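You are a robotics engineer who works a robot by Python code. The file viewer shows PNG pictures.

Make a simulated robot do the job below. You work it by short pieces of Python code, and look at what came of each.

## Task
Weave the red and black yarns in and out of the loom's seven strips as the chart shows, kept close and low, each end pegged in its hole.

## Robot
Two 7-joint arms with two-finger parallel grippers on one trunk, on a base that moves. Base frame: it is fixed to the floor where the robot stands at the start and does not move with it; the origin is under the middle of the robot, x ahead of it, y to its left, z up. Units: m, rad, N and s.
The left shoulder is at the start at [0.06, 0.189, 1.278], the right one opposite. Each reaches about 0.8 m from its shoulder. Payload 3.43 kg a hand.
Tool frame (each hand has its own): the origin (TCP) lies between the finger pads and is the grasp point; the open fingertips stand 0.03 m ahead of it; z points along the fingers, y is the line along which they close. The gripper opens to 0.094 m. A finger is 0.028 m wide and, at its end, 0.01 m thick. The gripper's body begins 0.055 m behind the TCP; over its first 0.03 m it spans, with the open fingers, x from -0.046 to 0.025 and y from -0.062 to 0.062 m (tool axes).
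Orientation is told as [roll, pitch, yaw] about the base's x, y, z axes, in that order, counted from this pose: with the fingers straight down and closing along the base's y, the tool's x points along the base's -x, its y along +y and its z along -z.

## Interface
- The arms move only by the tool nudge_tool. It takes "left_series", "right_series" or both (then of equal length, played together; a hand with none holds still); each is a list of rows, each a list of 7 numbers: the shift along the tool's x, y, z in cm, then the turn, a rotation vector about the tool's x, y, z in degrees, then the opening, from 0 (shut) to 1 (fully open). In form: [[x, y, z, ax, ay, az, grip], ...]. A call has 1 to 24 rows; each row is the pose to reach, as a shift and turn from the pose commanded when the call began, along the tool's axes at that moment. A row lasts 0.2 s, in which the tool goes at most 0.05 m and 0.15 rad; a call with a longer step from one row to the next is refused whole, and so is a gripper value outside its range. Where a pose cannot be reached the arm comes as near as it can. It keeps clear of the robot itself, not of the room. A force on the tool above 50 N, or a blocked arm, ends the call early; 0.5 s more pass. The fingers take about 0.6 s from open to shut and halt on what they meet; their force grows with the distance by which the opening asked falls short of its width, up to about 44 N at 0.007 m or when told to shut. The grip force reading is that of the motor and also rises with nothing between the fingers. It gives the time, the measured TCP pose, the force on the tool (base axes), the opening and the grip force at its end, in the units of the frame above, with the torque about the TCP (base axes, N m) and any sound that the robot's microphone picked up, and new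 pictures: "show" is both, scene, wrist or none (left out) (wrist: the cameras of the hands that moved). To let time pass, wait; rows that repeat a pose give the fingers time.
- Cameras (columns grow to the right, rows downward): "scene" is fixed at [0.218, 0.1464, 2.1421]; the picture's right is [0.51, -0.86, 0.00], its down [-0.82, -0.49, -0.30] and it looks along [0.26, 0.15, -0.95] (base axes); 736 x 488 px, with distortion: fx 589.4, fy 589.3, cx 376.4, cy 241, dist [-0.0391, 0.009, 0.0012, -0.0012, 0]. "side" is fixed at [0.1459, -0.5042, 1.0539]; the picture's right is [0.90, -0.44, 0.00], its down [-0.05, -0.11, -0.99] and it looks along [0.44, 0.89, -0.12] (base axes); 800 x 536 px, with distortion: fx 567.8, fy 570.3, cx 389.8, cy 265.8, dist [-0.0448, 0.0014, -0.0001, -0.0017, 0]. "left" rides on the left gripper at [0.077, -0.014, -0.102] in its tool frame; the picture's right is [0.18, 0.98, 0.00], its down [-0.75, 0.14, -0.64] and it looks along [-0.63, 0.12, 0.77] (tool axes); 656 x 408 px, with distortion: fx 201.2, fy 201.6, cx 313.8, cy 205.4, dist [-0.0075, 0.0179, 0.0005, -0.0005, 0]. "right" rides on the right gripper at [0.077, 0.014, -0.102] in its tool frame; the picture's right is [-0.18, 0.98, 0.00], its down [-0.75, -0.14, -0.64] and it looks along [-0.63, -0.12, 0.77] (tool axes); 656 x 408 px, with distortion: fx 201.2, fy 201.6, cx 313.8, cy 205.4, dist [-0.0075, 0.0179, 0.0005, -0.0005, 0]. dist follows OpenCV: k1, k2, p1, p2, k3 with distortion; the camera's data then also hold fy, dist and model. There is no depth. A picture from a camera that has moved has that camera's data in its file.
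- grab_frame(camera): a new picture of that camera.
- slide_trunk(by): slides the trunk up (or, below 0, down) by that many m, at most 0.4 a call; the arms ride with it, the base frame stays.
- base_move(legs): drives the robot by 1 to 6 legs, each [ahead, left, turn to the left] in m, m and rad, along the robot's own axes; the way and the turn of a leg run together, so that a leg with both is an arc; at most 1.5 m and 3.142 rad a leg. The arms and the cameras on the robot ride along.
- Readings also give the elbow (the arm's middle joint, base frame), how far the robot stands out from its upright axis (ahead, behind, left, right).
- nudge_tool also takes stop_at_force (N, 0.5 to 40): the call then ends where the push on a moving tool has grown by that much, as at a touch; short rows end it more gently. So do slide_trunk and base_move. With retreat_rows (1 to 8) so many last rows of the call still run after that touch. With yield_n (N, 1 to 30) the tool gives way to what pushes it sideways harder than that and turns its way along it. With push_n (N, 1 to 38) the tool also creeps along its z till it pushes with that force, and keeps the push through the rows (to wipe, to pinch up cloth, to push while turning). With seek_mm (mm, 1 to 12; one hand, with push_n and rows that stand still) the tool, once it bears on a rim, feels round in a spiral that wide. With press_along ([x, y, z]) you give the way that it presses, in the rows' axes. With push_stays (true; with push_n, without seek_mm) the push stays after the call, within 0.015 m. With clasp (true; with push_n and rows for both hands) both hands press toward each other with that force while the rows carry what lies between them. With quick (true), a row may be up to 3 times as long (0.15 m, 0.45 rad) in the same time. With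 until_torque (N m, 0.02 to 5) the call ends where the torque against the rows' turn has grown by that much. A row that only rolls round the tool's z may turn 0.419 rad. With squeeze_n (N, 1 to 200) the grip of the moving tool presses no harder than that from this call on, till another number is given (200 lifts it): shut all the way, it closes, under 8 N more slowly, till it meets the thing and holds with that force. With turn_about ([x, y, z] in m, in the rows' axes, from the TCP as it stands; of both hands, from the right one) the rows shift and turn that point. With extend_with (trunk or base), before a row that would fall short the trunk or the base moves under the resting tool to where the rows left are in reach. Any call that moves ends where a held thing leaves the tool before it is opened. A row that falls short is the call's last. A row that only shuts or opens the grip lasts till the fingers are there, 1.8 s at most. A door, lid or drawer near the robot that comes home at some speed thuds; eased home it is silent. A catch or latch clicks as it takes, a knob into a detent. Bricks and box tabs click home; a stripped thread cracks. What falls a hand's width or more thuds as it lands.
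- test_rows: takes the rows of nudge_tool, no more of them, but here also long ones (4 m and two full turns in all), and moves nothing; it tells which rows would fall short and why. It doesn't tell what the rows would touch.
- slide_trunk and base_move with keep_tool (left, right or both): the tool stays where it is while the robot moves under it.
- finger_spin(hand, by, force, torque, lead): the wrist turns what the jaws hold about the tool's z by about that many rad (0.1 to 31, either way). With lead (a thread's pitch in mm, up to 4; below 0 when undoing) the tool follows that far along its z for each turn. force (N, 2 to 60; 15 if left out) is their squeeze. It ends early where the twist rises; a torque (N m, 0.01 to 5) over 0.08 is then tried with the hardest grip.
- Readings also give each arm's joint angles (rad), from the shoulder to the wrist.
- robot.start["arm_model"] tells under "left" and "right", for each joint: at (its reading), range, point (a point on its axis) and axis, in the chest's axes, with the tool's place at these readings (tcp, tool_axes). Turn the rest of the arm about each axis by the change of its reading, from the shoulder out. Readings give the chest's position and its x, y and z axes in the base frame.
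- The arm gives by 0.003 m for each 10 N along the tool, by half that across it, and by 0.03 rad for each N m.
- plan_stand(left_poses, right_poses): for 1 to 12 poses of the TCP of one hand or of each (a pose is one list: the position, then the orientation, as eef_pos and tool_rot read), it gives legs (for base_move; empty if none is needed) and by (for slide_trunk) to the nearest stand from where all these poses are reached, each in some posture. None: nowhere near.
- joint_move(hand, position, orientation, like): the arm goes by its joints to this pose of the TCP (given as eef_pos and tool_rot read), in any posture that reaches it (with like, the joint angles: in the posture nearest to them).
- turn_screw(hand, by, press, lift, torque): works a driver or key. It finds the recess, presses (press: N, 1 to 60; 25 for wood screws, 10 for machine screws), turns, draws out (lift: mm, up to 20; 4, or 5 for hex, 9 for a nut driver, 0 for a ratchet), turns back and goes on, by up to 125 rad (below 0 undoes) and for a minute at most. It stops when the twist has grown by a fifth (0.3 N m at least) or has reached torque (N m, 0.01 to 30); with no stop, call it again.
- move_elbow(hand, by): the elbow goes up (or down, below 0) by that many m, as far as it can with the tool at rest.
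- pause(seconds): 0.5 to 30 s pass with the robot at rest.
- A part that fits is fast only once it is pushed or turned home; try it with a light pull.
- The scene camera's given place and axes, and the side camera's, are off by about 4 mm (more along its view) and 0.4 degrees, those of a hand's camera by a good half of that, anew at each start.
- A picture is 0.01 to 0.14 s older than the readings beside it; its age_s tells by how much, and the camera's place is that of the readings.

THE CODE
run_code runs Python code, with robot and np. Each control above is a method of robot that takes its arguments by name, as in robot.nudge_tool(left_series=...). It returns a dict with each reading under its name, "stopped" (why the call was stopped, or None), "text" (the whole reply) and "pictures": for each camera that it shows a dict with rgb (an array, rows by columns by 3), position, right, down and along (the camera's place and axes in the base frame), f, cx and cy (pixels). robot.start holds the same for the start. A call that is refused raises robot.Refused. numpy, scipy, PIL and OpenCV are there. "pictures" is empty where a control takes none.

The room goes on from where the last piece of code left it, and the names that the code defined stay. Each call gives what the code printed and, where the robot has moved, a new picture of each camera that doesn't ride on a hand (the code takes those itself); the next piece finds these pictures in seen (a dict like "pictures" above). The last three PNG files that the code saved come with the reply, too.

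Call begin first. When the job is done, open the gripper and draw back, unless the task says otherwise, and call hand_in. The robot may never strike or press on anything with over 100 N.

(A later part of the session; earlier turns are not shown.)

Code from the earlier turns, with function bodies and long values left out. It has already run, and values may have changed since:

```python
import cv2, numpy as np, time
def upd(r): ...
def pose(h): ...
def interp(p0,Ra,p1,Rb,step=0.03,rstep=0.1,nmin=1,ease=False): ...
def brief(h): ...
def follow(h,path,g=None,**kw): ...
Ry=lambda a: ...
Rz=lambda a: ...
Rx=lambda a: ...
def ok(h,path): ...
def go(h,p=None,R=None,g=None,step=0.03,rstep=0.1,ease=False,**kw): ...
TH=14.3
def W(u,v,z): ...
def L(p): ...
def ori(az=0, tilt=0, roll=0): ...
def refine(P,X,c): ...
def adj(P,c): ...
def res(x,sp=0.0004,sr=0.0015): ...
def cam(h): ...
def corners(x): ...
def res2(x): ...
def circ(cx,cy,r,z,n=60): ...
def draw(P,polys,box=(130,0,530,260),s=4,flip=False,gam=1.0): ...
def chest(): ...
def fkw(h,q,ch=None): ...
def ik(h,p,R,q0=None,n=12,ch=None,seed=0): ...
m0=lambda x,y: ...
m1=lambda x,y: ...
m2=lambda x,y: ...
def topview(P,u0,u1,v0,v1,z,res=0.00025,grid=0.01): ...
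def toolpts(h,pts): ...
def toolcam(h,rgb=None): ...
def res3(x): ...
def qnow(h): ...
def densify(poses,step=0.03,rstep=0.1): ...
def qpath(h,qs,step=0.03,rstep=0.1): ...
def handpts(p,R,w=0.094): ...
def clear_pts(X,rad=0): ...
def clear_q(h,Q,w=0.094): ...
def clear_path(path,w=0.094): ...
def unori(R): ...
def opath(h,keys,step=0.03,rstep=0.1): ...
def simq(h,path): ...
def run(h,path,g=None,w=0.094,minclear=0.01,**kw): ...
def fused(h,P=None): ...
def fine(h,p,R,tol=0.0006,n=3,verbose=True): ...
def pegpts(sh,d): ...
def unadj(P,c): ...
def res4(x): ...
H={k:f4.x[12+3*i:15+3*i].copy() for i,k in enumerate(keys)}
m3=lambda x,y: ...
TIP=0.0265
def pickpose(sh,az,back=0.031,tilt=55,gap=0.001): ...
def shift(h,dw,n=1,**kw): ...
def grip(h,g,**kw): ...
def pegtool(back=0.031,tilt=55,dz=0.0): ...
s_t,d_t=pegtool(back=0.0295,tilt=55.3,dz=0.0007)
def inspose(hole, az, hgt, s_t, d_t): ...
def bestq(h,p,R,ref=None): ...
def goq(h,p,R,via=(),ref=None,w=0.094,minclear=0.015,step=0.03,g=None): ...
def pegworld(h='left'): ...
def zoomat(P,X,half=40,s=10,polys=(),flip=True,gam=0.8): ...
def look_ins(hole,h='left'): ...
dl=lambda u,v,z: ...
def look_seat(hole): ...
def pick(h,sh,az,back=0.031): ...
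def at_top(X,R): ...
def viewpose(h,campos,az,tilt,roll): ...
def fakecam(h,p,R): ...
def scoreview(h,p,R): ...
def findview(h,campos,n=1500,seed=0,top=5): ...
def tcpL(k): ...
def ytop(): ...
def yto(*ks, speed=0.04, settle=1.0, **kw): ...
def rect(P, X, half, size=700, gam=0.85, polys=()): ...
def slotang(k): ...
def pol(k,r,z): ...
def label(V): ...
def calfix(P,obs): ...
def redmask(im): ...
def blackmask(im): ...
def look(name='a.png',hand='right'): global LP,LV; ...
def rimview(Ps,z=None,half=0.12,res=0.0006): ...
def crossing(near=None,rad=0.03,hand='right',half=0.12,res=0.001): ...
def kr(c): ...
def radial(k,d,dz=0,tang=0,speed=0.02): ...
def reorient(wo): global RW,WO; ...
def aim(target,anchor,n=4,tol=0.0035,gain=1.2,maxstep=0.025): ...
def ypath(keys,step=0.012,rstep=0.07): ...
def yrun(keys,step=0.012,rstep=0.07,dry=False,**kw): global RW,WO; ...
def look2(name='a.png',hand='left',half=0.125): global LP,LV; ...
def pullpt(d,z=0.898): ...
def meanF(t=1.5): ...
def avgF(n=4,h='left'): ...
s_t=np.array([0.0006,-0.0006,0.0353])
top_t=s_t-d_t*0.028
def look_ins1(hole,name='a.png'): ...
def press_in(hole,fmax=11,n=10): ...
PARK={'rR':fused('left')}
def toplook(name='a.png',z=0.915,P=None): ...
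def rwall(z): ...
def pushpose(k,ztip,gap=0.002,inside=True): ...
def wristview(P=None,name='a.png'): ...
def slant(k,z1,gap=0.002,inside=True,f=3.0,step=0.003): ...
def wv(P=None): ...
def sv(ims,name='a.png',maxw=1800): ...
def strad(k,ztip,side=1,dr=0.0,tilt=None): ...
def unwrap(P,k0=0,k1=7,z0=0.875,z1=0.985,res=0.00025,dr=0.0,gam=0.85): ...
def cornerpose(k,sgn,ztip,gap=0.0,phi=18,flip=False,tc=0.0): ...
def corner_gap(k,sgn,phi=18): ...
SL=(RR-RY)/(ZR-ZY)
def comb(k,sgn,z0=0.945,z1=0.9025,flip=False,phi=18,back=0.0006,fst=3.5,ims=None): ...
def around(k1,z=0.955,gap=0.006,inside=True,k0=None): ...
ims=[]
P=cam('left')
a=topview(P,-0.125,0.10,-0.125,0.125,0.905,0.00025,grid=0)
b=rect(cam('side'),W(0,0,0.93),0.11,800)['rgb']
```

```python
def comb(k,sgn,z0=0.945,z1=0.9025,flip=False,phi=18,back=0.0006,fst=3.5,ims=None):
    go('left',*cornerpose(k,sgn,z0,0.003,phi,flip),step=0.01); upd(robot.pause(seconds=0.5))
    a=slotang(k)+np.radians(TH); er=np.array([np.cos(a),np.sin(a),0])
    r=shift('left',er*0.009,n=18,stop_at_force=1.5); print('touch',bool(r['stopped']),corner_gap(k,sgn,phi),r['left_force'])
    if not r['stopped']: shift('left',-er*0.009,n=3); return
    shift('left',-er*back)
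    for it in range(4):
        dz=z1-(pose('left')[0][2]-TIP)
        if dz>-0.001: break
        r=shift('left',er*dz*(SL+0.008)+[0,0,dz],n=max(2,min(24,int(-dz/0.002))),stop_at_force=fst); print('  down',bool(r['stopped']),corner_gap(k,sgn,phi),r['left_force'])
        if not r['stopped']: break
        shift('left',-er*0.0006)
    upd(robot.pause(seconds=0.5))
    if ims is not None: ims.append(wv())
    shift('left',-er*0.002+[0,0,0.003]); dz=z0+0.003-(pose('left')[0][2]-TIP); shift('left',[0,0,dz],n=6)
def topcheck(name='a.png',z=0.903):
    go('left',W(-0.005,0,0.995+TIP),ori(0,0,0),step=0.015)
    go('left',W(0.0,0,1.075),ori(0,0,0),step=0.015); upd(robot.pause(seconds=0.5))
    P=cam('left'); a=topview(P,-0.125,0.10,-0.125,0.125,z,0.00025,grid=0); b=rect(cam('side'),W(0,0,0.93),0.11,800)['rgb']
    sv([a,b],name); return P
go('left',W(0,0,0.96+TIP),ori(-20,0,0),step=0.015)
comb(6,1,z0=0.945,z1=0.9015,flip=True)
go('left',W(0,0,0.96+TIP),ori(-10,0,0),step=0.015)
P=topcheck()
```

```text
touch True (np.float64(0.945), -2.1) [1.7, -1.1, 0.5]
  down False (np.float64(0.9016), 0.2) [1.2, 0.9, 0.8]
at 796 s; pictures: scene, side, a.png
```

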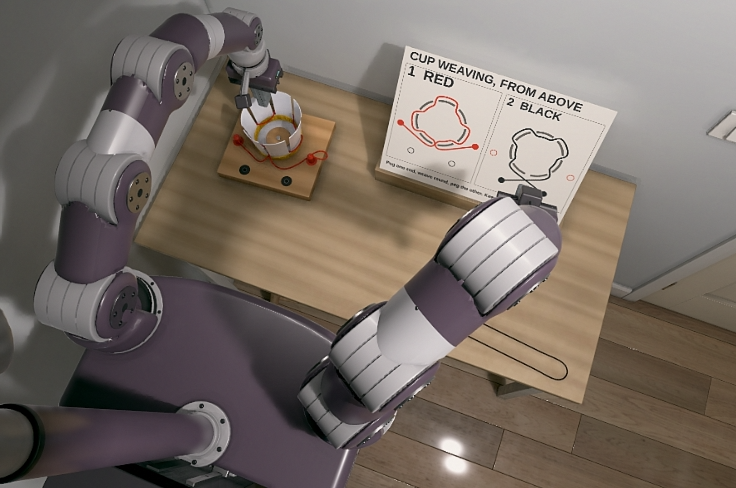

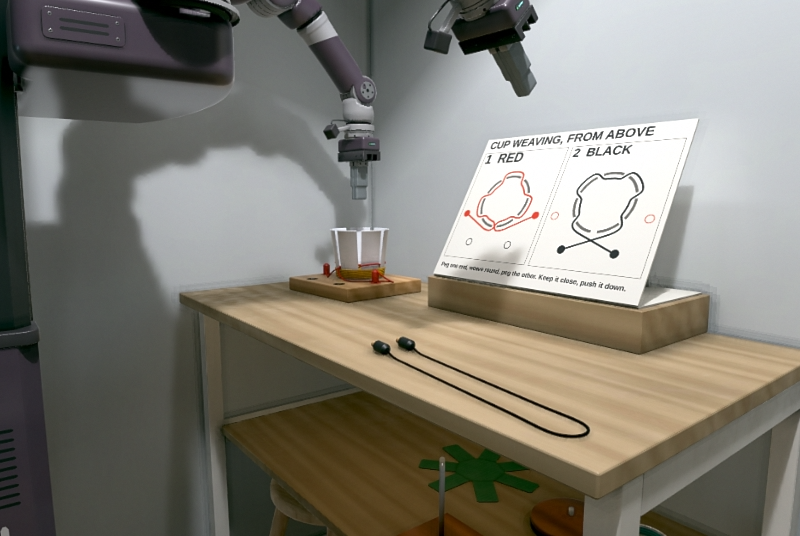

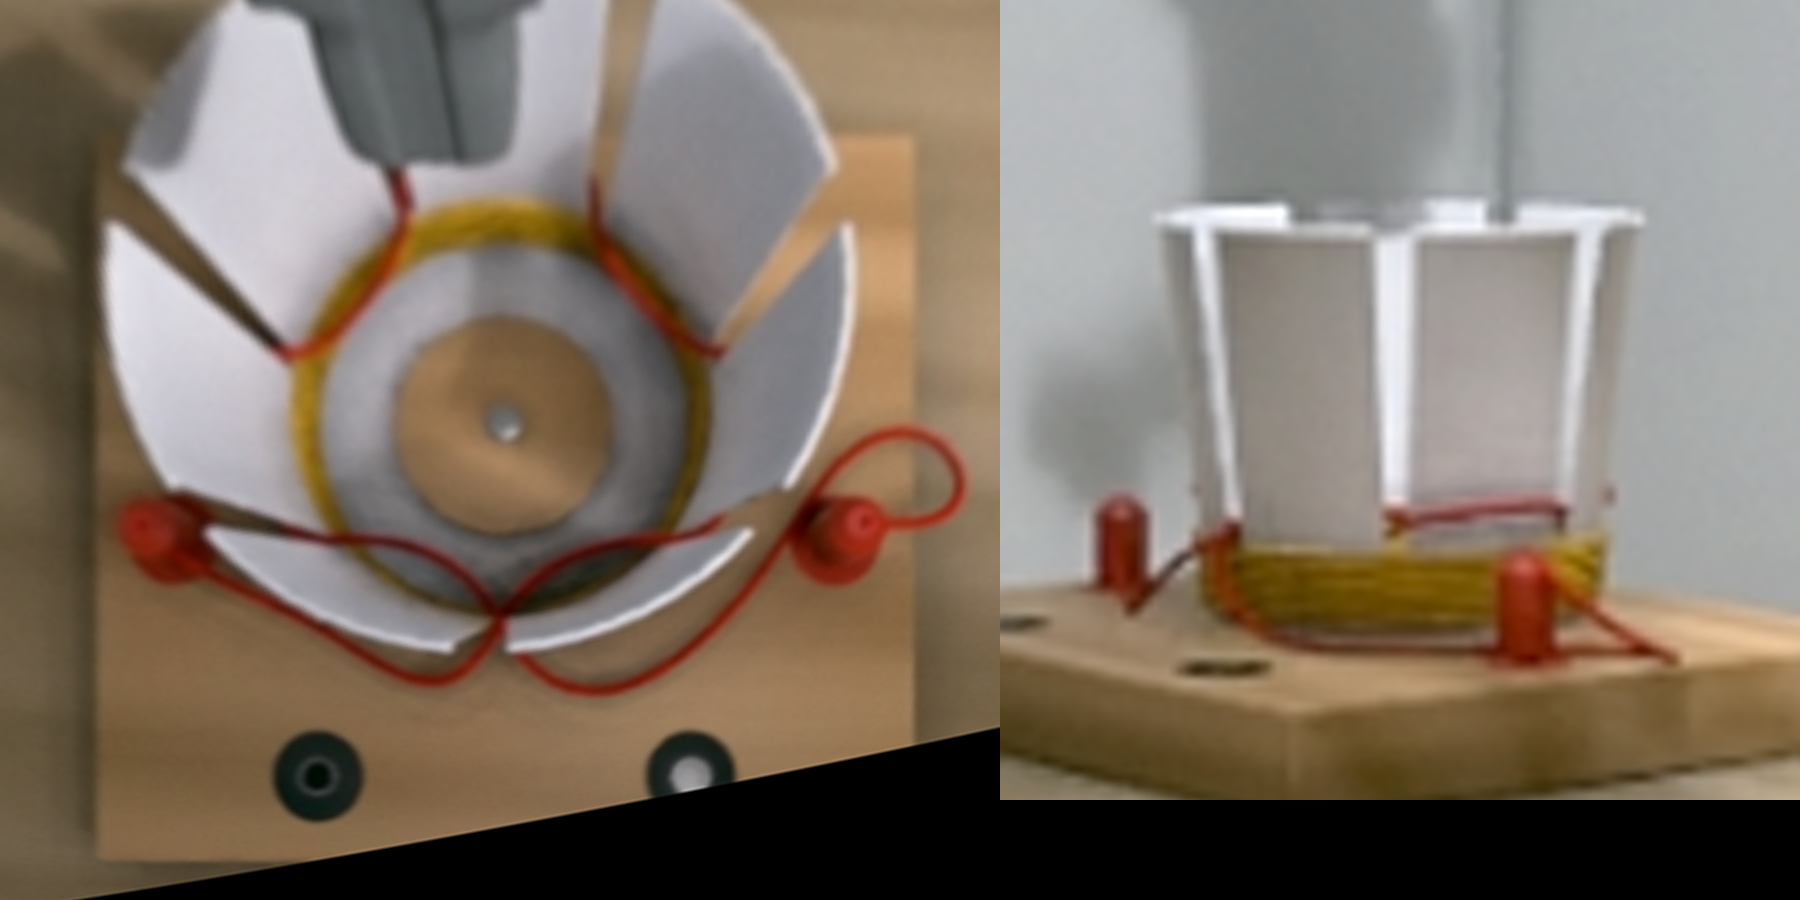

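```python
def seatgrip(hole,az,proud=0.0,back=0.0205,up=0.0318):
    a=np.radians(az+TH); return hole+np.array([-back*np.cos(a),-back*np.sin(a),up+proud]),ori(az,34.7,0)
print(PARK, s_t,d_t,top_t)
print('qr',qnow('right'))
for h,azs in (('right',(60,70,80,90)),('left',(45,60,75))):
    for az in azs:
        p,R=seatgrip(H['rR'],az,0.002); S=ik(h,p,R,n=8)
        print(h,az,[np.round(s,2) for s in S],clear_q(h,S[:1],0.03) if S else None)
for d in (0.15,0.25):
    for az in (70,90,120):
        R=ori(az,34.7,0); p=W(*pullpt(d))-R@top_t; S=ik('right',p,R,n=6); print(d,az,[np.round(s,2) for s in S])
```

```text
{'rR': (array([0.6355, 0.5687, 0.903 ]), array([[-0.4155, -0.86  ,  0.2961],
       [-0.7075,  0.5102,  0.489 ],
       [-0.5716, -0.0063, -0.8205]]))} [ 0.0006 -0.0006  0.0353] [0.5693 0.     0.8221] [-0.0153 -0.0006  0.0123]
qr [ 0.55   0.356  0.372  2.107 -0.878 -0.562  0.332]
right 60 [array([-0.41,  1.52,  0.4 ,  0.7 , -1.68, -0.38,  1.08])] {'wallL': 0.302, 'wallB': 0.175, 'table': 0.032, 'cup': 0.037, 'board': 0.005, 'chart': 0.053}
right 70 [array([-0.38,  1.58,  0.4 ,  0.52, -2.01, -0.52,  1.25])] {'wallL': 0.306, 'wallB': 0.169, 'table': 0.032, 'cup': 0.04, 'board': 0.005, 'chart': 0.029}
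right 80 [array([-0.35,  1.79,  0.38,  0.09, -2.33, -0.78,  1.47])] {'wallL': 0.31, 'wallB': 0.164, 'table': 0.032, 'cup': 0.038, 'board': 0.005, 'chart': 0.004}
right 90 [] None
left 45 [array([-0.41,  1.44,  0.4 ,  0.94,  1.81, -0.59, -0.65]), array([-0.41,  1.44,  0.4 ,  0.94, -1.33,  0.59,  2.49])] {'wallL': 0.179, 'wallB': 0.187, 'table': 0.032, 'cup': 0.031, 'board': 0.005, 'chart': 0.066}
left 60 [array([-0.43,  1.53,  0.4 ,  0.66,  2.2 , -0.78, -0.83]), array([-0.43,  1.53,  0.4 ,  0.66, -0.94,  0.78,  2.31])] {'wallL': 0.179, 'wallB': 0.175, 'table': 0.032, 'cup': 0.037, 'board': 0.005, 'chart': 0.053}
left 75 [array([-0.42,  1.82,  0.35,  0.07,  2.49, -1.16, -1.  ])] {'wallL': 0.179, 'wallB': 0.166, 'table': 0.032, 'cup': 0.039, 'board': 0.005, 'chart': 0.017}
0.15 70 [array([-0.36,  1.37,  0.4 ,  1.24, -1.09, -0.54,  0.19])]
0.15 90 [array([-0.31,  1.43,  0.4 ,  1.01, -1.77, -0.6 ,  0.53])]
0.15 120 [array([-0.31,  1.65,  0.4 ,  0.39, -2.45, -1.02,  0.83])]
0.25 70 [array([-0.14,  1.35,  0.4 ,  1.52,  2.14,  0.66,  2.96]), array([-0.14,  1.35,  0.4 ,  1.52, -1.  , -0.66, -0.18])]
0.25 90 [array([-0.11,  1.36,  0.4 ,  1.33, -1.6 , -0.6 ,  0.09])]
0.25 120 [array([-0.14,  1.44,  0.4 ,  0.97, -2.35, -0.8 ,  0.42])]
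at 796 s; pictures: none, as the robot has not moved
```

```python
pg,Rg=seatgrip(H['rR'],60,0.002)
hv=L(pg+[0,0,0.045])
keys_=[(-0.02,-0.04,1.075,10,5,0),(-0.05,-0.115,1.03,50,28,0),(*hv,60,34.7,0)]
path=opath('left',keys_,step=0.02); Q=simq('left',path); print(len(path),len(Q),clear_q('left',Q,0.034)); print(np.round(Q[::4]+Q[-1:],2))
Q2=[]
q=Q[-1]
for p in (pg,W(-0.08,-0.14,0.94),W(*pullpt(0.2))-Rg@top_t,W(*pullpt(0.27))-Rg@top_t):
    s=ik('left',p,Rg,q0=q); print(np.round(L(p),3),[np.round(x,2) for x in s]); q=s[0] if s else q
```

```text
15 15 {'wallL': 0.172, 'wallB': 0.155, 'table': 0.077, 'cup': 0.027, 'board': 0.05, 'chart': 0.067}
[[ 0.01  0.94  0.4   1.08 -0.    0.68  0.13]
 [-0.14  0.89  0.4   1.34 -0.35  0.35  0.92]
 [-0.33  0.96  0.4   1.35 -1.01  0.44  2.07]
 [-0.42  1.24  0.4   1.04 -1.02  0.68  2.36]
 [-0.43  1.35  0.4   0.88 -0.98  0.75  2.36]]
[-0.041 -0.11   0.904] [array([-0.43,  1.53,  0.4 ,  0.66, -0.94,  0.78,  2.31])]
[-0.08 -0.14  0.94] [array([-0.53,  1.35,  0.4 ,  0.97, -0.99,  0.75,  2.5 ])]
[-0.166 -0.19   0.899] [array([-0.75,  1.43,  0.4 ,  1.02, -0.94,  0.74,  2.72])]
[-0.201 -0.25   0.899] [array([-0.9 ,  1.47,  0.4 ,  0.86, -0.75,  0.85,  2.64])]
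at 796 s; pictures: none, as the robot has not moved
```

```python
grip('left',0.36,squeeze_n=200)
run('left',path,w=0.034)
fine('left',pg+[0,0,0.035],Rg,tol=0.001,n=2)
P0=cam('left')
r=shift('left',[0,0,-0.035],n=18,stop_at_force=2.5); print(r['stopped'],np.round(Rz(-TH)@(pose('left')[0]-pg)*1000,1)); upd(robot.pause(seconds=0.5))
P1=cam('left')
def pegzoom(P,sh,half=45,s=9): return zoomat(P,sh+[0,0,0.015],half,s,[(pegpts(sh,[0,0,-1])[16:],(0,255,0))],gam=0.6)[0]
sv([pegzoom(P0,H['rR']+[0,0,0.002]),pegzoom(P1,H['rR']+[0,0,0.002])])
```

```text
err mm [ 3.7 -1.4 -8.3] deg [ 0.02  0.16 -0.42]
  err mm [ 0.3 -0.2 -0.8] deg [-0.03 -0.12  0.15]
None [ 1.4 -1.8  3.7]
at 807 s; pictures: scene, side, a.png
```

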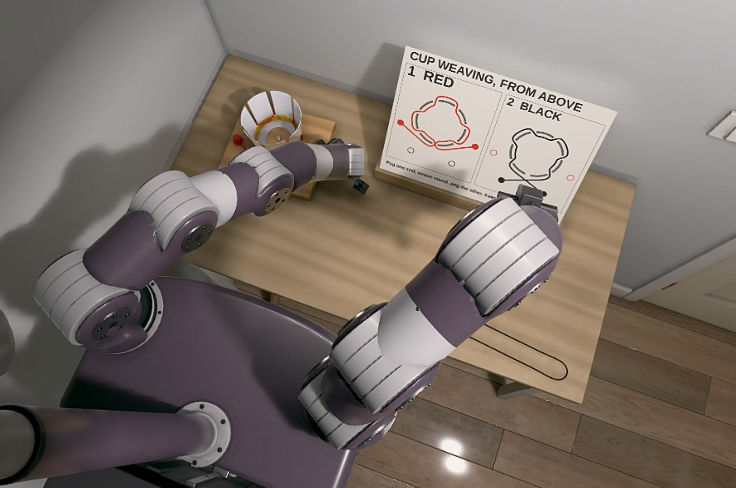

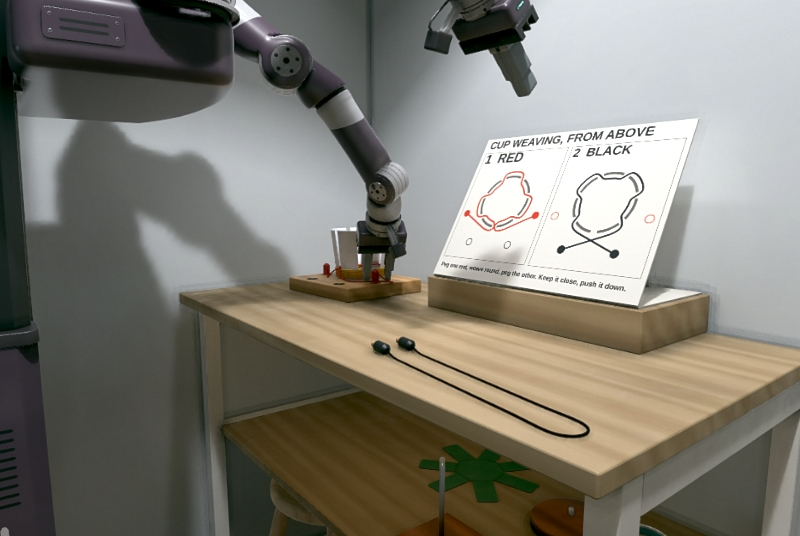

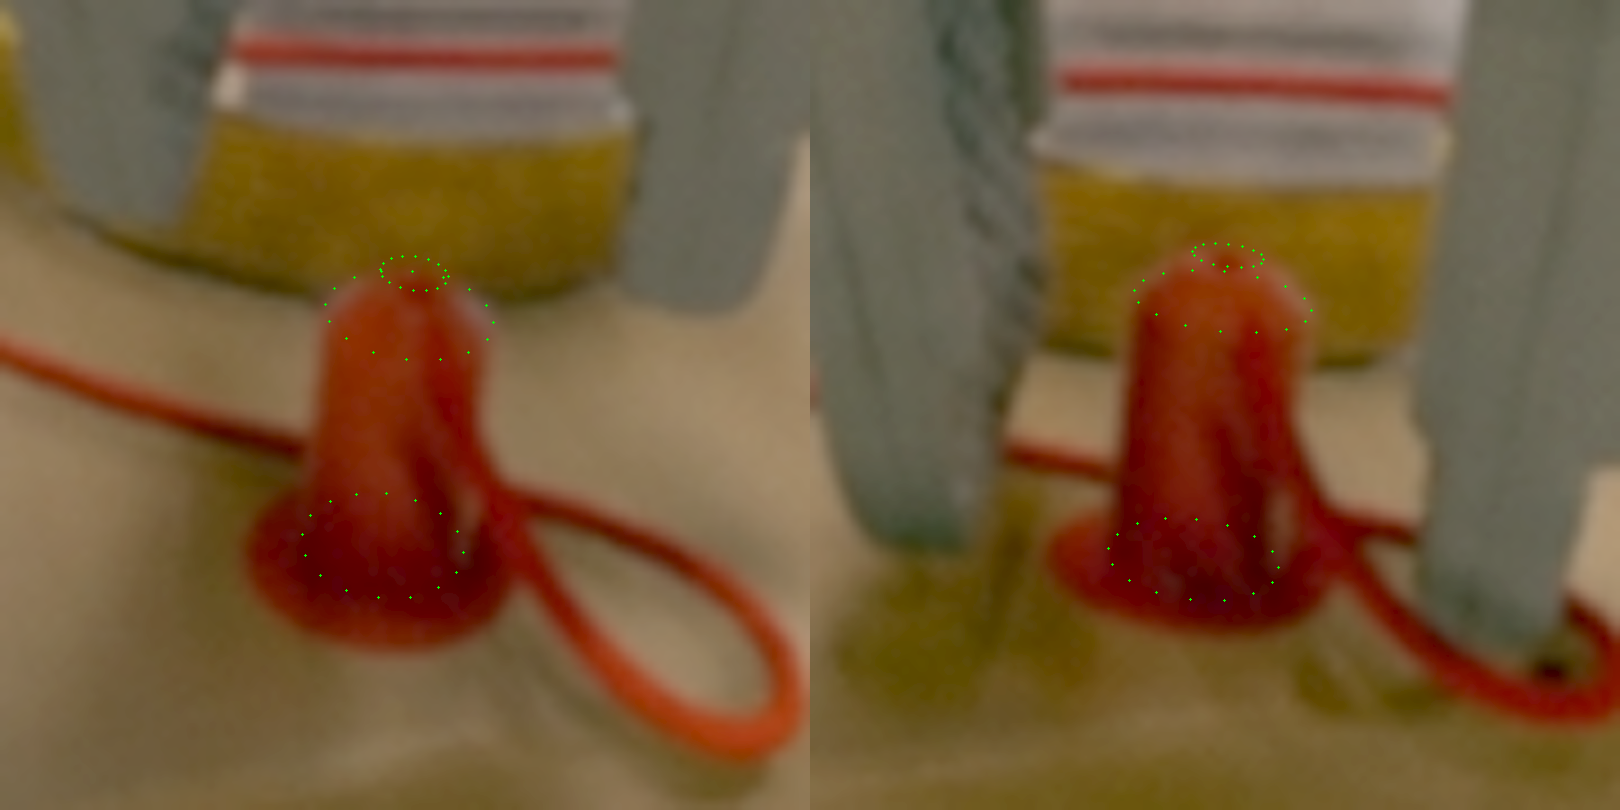

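```python
fine('left',pg,Rg,tol=0.0008,n=3)
grip('left',0.2); grip('left',0.0); upd(robot.pause(seconds=0.5)); brief('left')
pm,Rm=fused('left'); s_t=Rm.T@(H['rR']+[0,0,0.002]-pm); d_t=Rm.T@np.array([0,0,-1.]); print('s_t',s_t,'d_t',d_t)
s_t[1]=-0.0006; d_t[1]=0; top_t=s_t-0.028*d_t
P0=cam('left')
r=shift('left',[0,0,0.02],n=14,stop_at_force=12); print(r['stopped']); upd(robot.pause(seconds=0.5)); brief('left')
P1=cam('left'); sh,d=pegworld()
sv([pegzoom(P0,H['rR']+[0,0,0.002]),zoomat(P1,sh+[0,0,0.005],45,9,[(pegpts(sh,d),(0,255,0))],gam=0.6)[0]])
```

```text
err mm [-1.3  1.2 -3.8] deg [-0.02 -0.04  0.15]
  err mm [-0.4 -0.3 -0.2] deg [-0.03 -0.09  0.18]
left t 810.1 pos [0.6413 0.5667 0.9038] rot [ 0.002 -0.606  1.298] F [0.3, 1.7, 0.4] w 0.0145 gf 43.5 q [-0.431, 1.494, 0.541, 0.506, -0.899, 0.813, 2.253] stop None
s_t [ 0.0007 -0.0004  0.0374] d_t [ 0.569  -0.0019  0.8223]
None
left t 813.8 pos [0.6414 0.5679 0.9242] rot [ 0.001 -0.604  1.297] F [0.3, 0.4, 0.1] w 0.0145 gf 44.1 q [-0.429, 1.388, 0.602, 0.564, -0.908, 0.805, 2.265] stop None
at 814 s; pictures: scene, side, a.png
```

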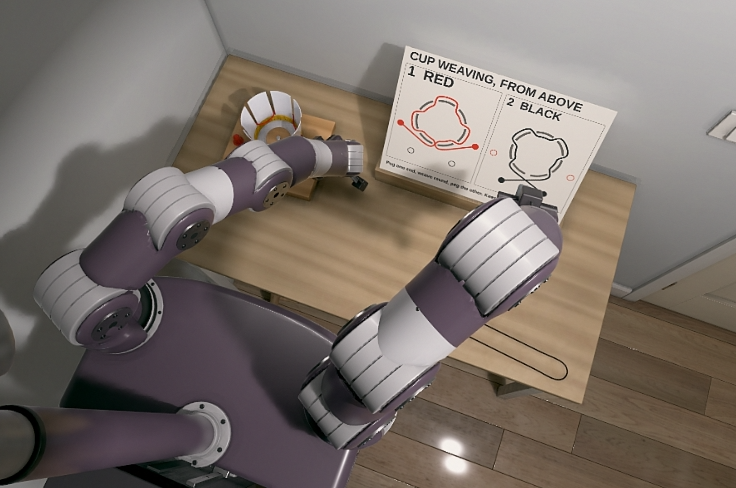

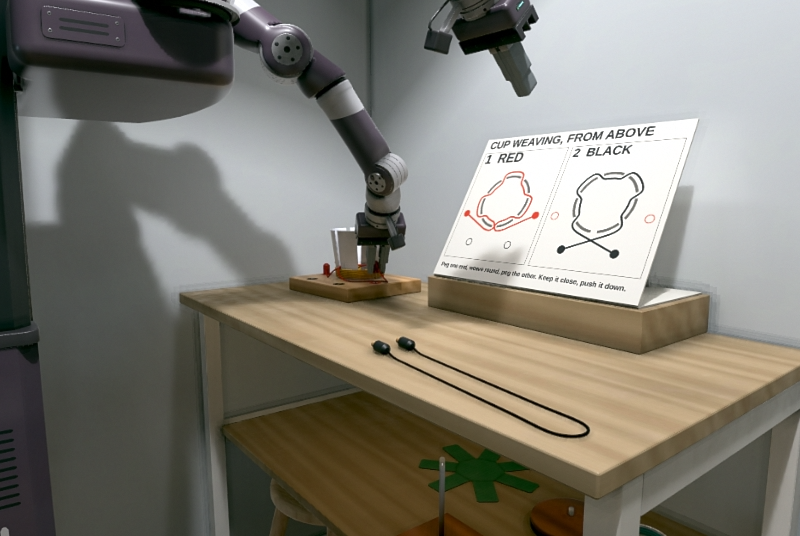

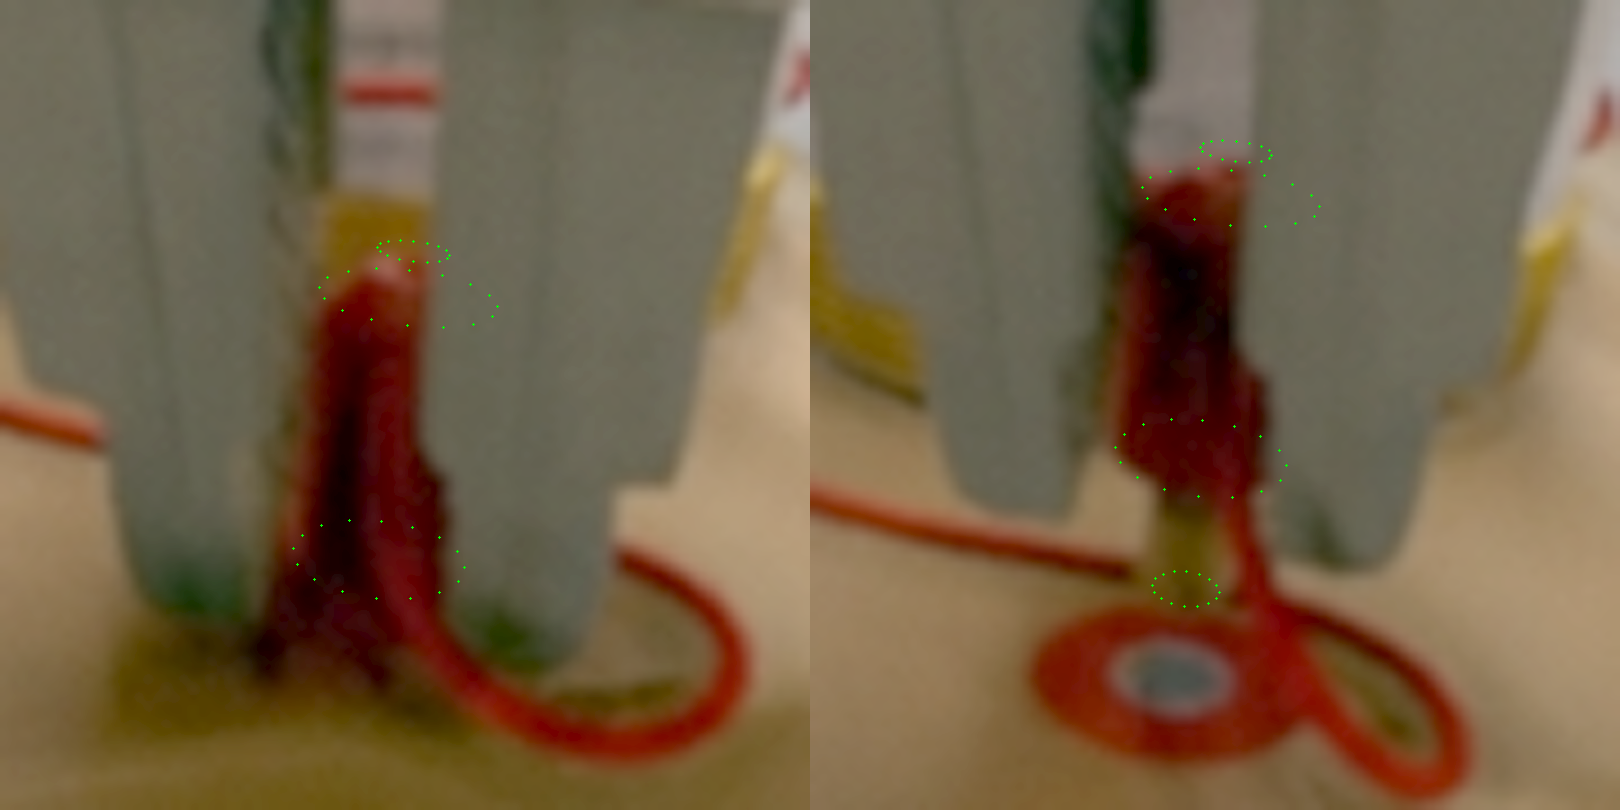

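```python
WO=(60,34.7,0); RW=ori(*WO)
yto((-0.05,-0.12,0.95),(-0.12,-0.15,0.95),pullpt(0.19,0.93),speed=0.04,stop_at_force=3)
def lk(name='a.png',half=0.17,c=(-0.06,-0.06,0.9)):
    P=cam('left'); a=cv2.resize(P['rgb'][::-1,::-1][150:408,170:510],None,fx=3,fy=3,interpolation=cv2.INTER_CUBIC); a=(255*(a/255.)**0.75).astype(np.uint8)
    b=rect(cam('scene'),W(*c),half,774)['rgb']; sv([a,b],name); return P
P=lk()
```

```text
top [-0.153 -0.165  0.928] F [0.8, 0.1, -0.1] q [-0.73  1.13  0.87  0.74 -0.86  0.8   2.58]
at 822 s; pictures: scene, side, a.png
```

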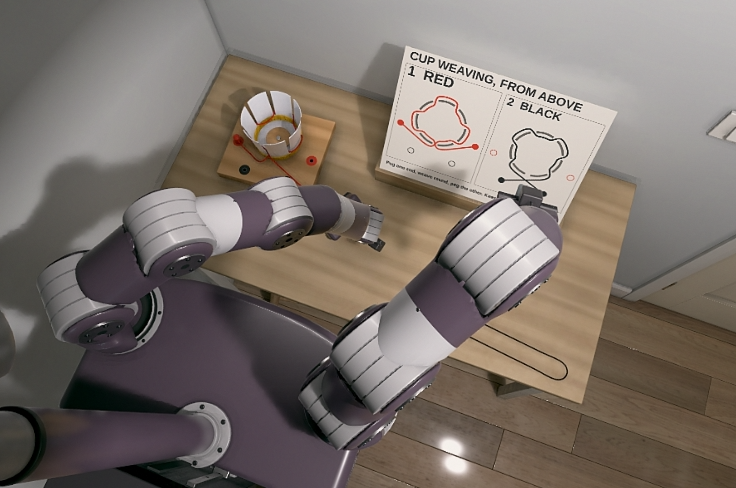

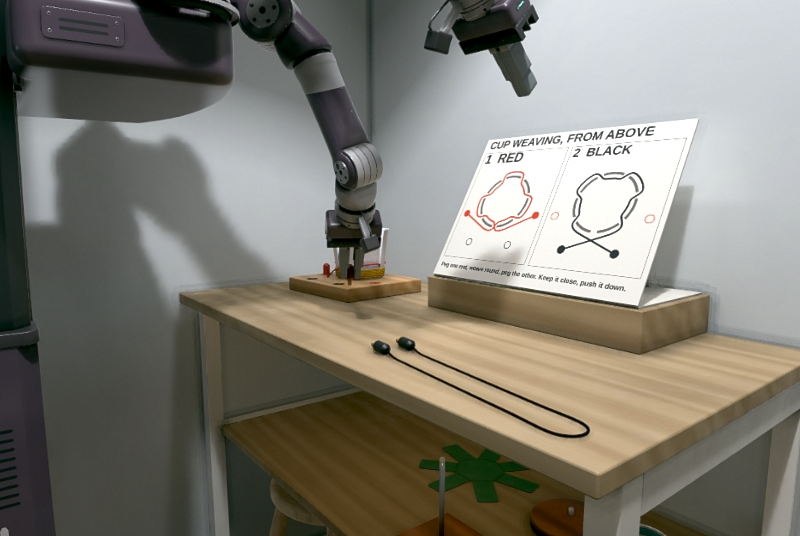

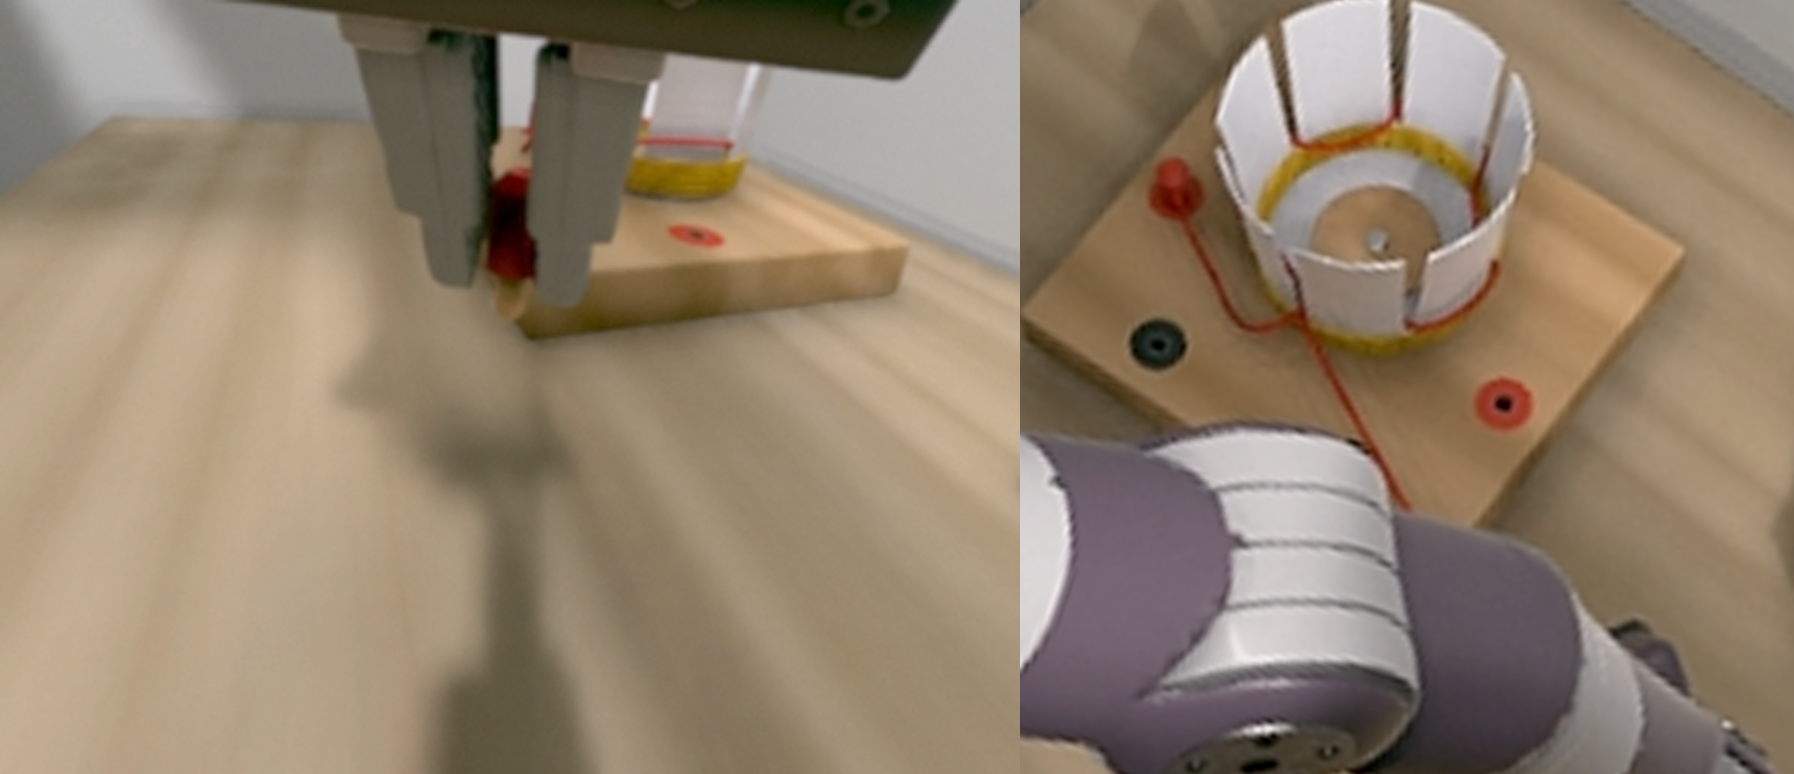

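```python
yto(pullpt(0.188,0.908),speed=0.02)
F0=avgF(3); print(F0)
dirp=dl(-0.5,-0.866,0)
shots=[]
def sc(half=0.10,n=500): return rect(cam('scene'),W(0,0,0.9),half,n)['rgb']
shots.append(sc())
for i in range(8):
    r=shift('left',dirp*0.008,n=8,stop_at_force=3.0); F=avgF(2)-F0; T=-F@dirp; print(i,np.round(ytop(),3),np.round(F,1),'T',round(T,1),bool(r['stopped']))
    if i%2==1 or T>3.0: shots.append(sc())
    if T>3.0: break
sv(shots[-4:])
```

```text
top [-0.149 -0.164  0.909] F [-0.7, 0.1, -0.4] q [-0.72  1.23  0.83  0.67 -0.88  0.8   2.59]
[0.4667 0.1333 0.0333]
0 [-0.154 -0.169  0.91 ] [-0.6 -0.2 -0.6] T -0.4 False
1 [-0.157 -0.177  0.91 ] [-0.2  0.2 -0.6] T 0.2 False
2 [-0.162 -0.183  0.909] [-0.3  1.1 -0.1] T 1.0 False
3 [-0.165 -0.189  0.91 ] [ 0.3  1.3 -0.3] T 1.3 False
4 [-0.166 -0.195  0.909] [0.7 3.  0. ] T 3.1 True
at 842 s; pictures: scene, side, a.png
```

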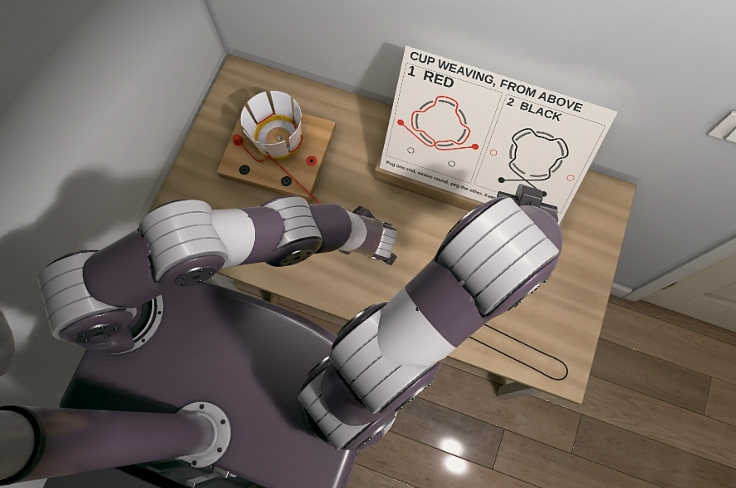

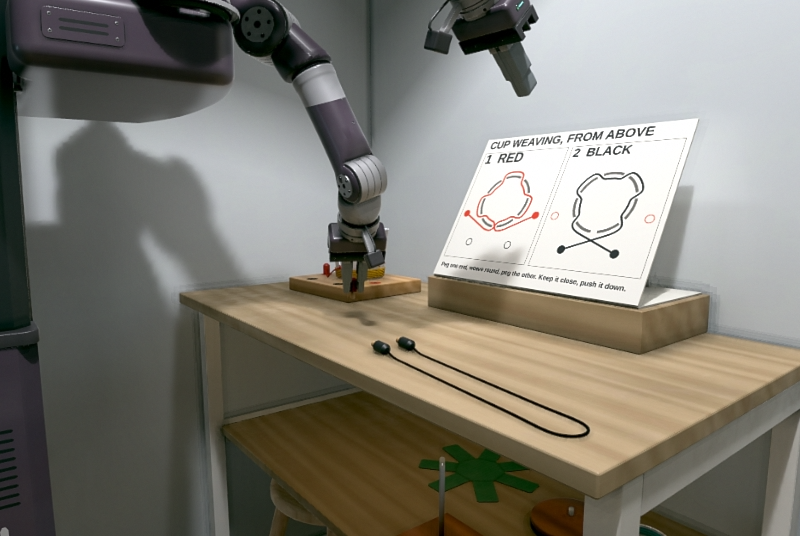

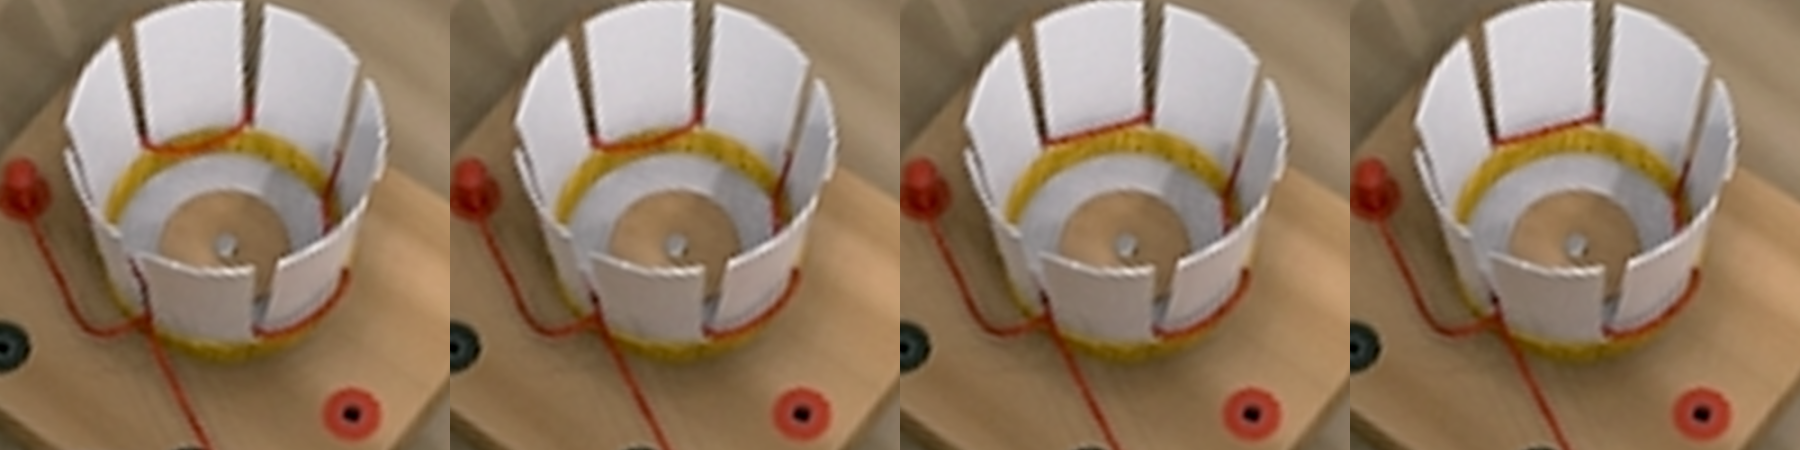

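```python
ref=cam('scene')['rgb'].astype(np.float32).mean(2)
def boardshift():
    g=cam('scene')['rgb'].astype(np.float32).mean(2); a=ref[100:180,215:340].copy(); b=g[100:180,215:340].copy()
    return np.round(cv2.phaseCorrelate(a,b)[0],2)
shots=[sc()]
for i in range(8):
    r=shift('left',dirp*0.003,n=6,stop_at_force=2.5); F=avgF(2)-F0; T=-F@dirp; print(i,np.round(ytop(),3),np.round(F,1),'T',round(T,1),bool(r['stopped']),boardshift())
    shots.append(sc())
    if T>5.0: break
sv([shots[0]]+shots[-3:])
```

```text
0 [-0.17  -0.196  0.91 ] [ 1.1  5.5 -0.2] T 5.6 False [0.5  0.02]
at 844 s; pictures: scene, side, a.png
```

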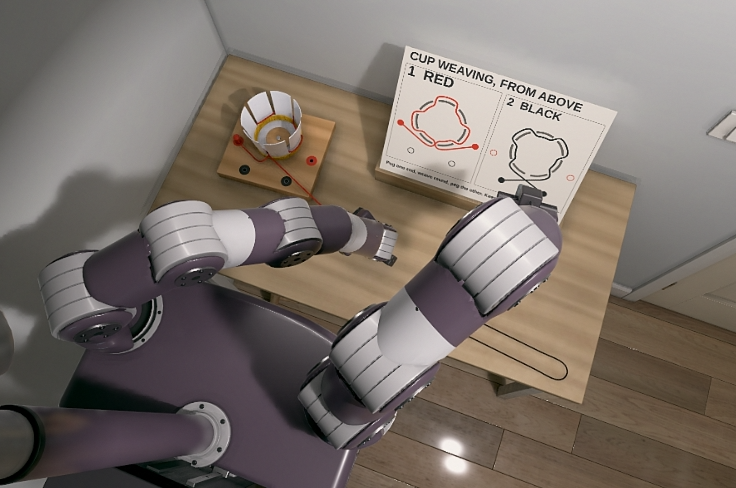

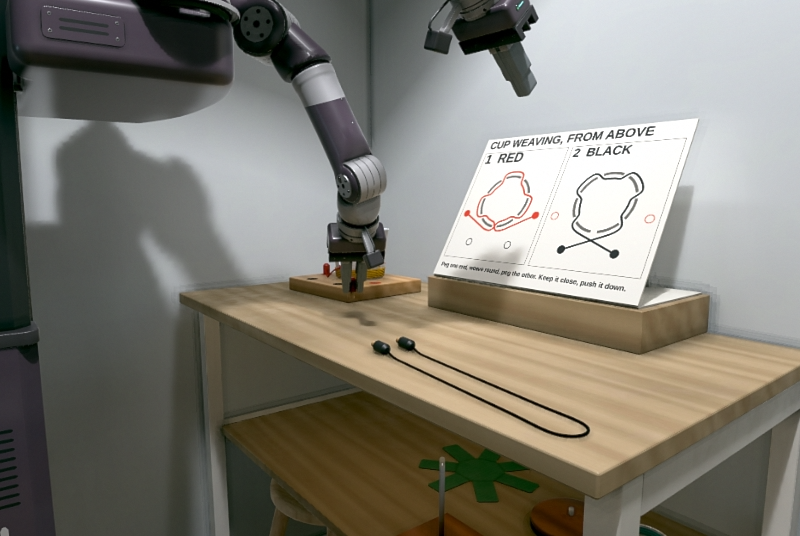

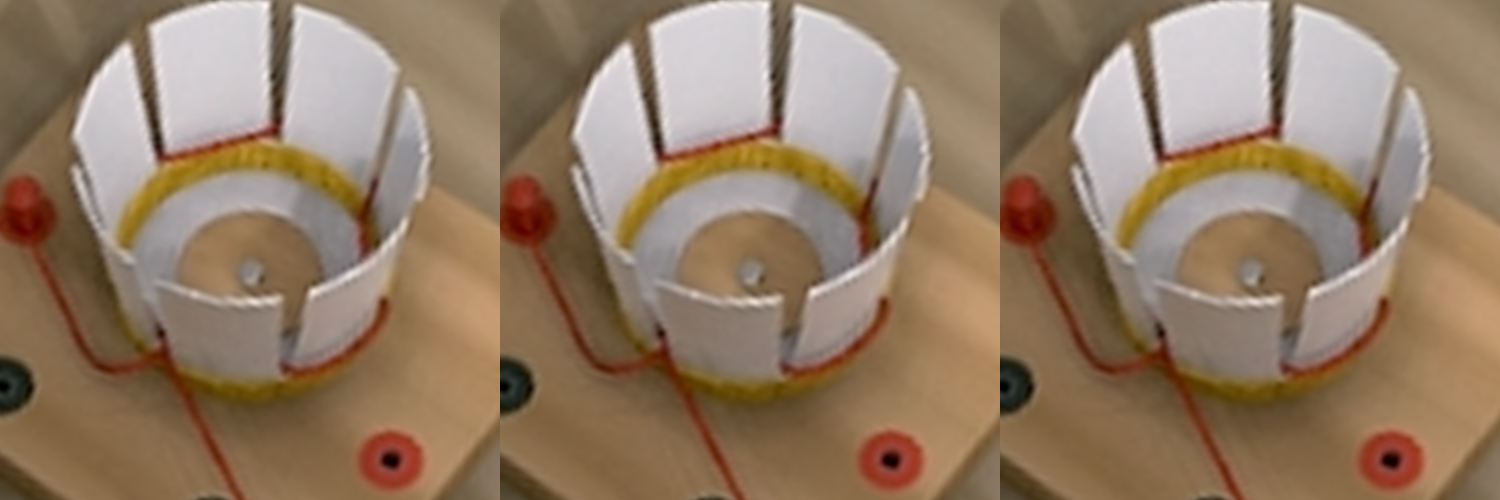

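```python
shift('left',-dirp*0.008,n=4)
def arcpt(azd,Rr,z): return (-0.056+Rr*np.cos(np.radians(azd)),Rr*np.sin(np.radians(azd)),z)
K=[(*arcpt(-110,0.216,0.912),56,34.7,0),(*arcpt(-100,0.214,0.915),48,34.7,0),(*arcpt(-90,0.21,0.918),40,34.7,0),(*arcpt(-80,0.205,0.92),30,34.7,0),(*arcpt(-70,0.195,0.925),20,34.7,0)]
yrun(K,dry=True)
```

```text
17 17 {'wallL': 0.18, 'wallB': 0.165, 'table': 0.04, 'cup': 0.068, 'board': 0.064, 'chart': 0.008}
[[-0.78  1.4   0.4   0.99 -0.89  0.77  2.66]
 [-0.71  1.45  0.4   0.81 -0.97  0.76  2.4 ]
 [-0.57  1.44  0.4   0.79 -1.21  0.58  2.22]
 [-0.48  1.42  0.4   0.85 -1.43  0.46  2.21]]
at 846 s; pictures: scene, side
```

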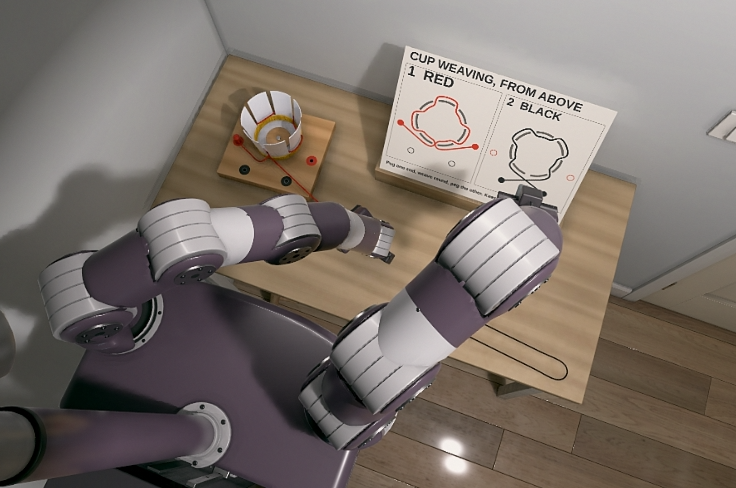

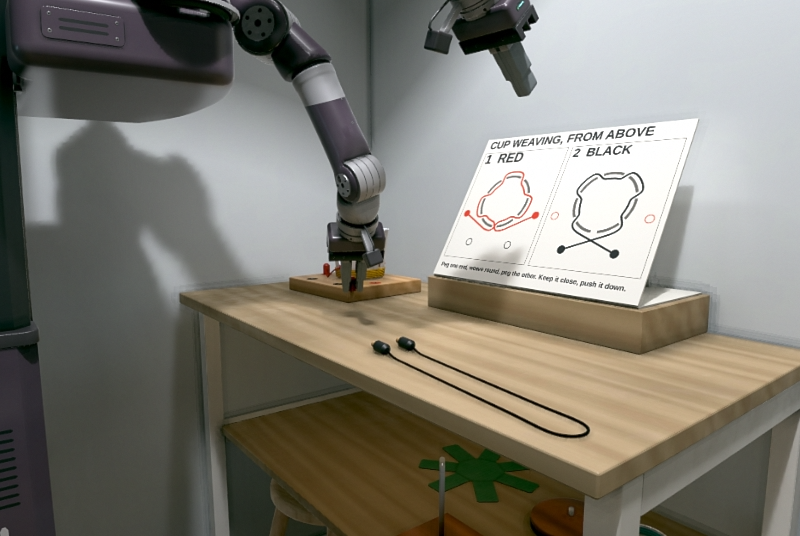

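```python
K=[(*arcpt(-110,0.215,0.912),45,34.7,0),(*arcpt(-100,0.21,0.915),30,34.7,0),(*arcpt(-90,0.203,0.918),18,34.7,0),(*arcpt(-80,0.193,0.922),10,34.7,0),(*arcpt(-70,0.18,0.925),10,34.7,0)]
path=ypath(K); Q=simq('left',path); c=clear_q('left',Q,0.015); print(c,np.round(Q[::5]+Q[-1:],2))
if c['chart']>0.018 and len(Q)==len(path):
    yrun(K,stop_at_force=3); P=lk(c=(-0.03,-0.08,0.9))
```

```text
{'wallL': 0.18, 'wallB': 0.174, 'table': 0.04, 'cup': 0.049, 'board': 0.049, 'chart': 0.028} [[-0.79  1.39  0.4   1.04 -0.95  0.74  2.69]
 [-0.73  1.37  0.4   1.09 -1.3   0.62  2.65]
 [-0.6   1.35  0.4   1.12 -1.76  0.5   2.67]
 [-0.45  1.35  0.4   1.06 -1.97  0.4   2.6 ]
 [-0.42  1.35  0.4   1.04 -1.96  0.39  2.55]]
17 17 {'wallL': 0.18, 'wallB': 0.174, 'table': 0.04, 'cup': 0.049, 'board': 0.049, 'chart': 0.028}
[[-0.79  1.39  0.4   1.04 -0.95  0.74  2.69]
 [-0.71  1.36  0.4   1.1  -1.38  0.6   2.65]
 [-0.53  1.34  0.4   1.12 -1.91  0.45  2.67]
 [-0.42  1.35  0.4   1.04 -1.96  0.39  2.55]]
left t 857.3 pos [0.6837 0.5132 0.9291] rot [ 0.011 -0.606  0.419] F [-0.4, -0.4, -1.0] w 0.0145 gf 43.8 q [-0.428, 1.197, 0.869, 0.571, -1.55, 0.368, 2.122] stop None
at 858 s; pictures: scene, side, a.png
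```

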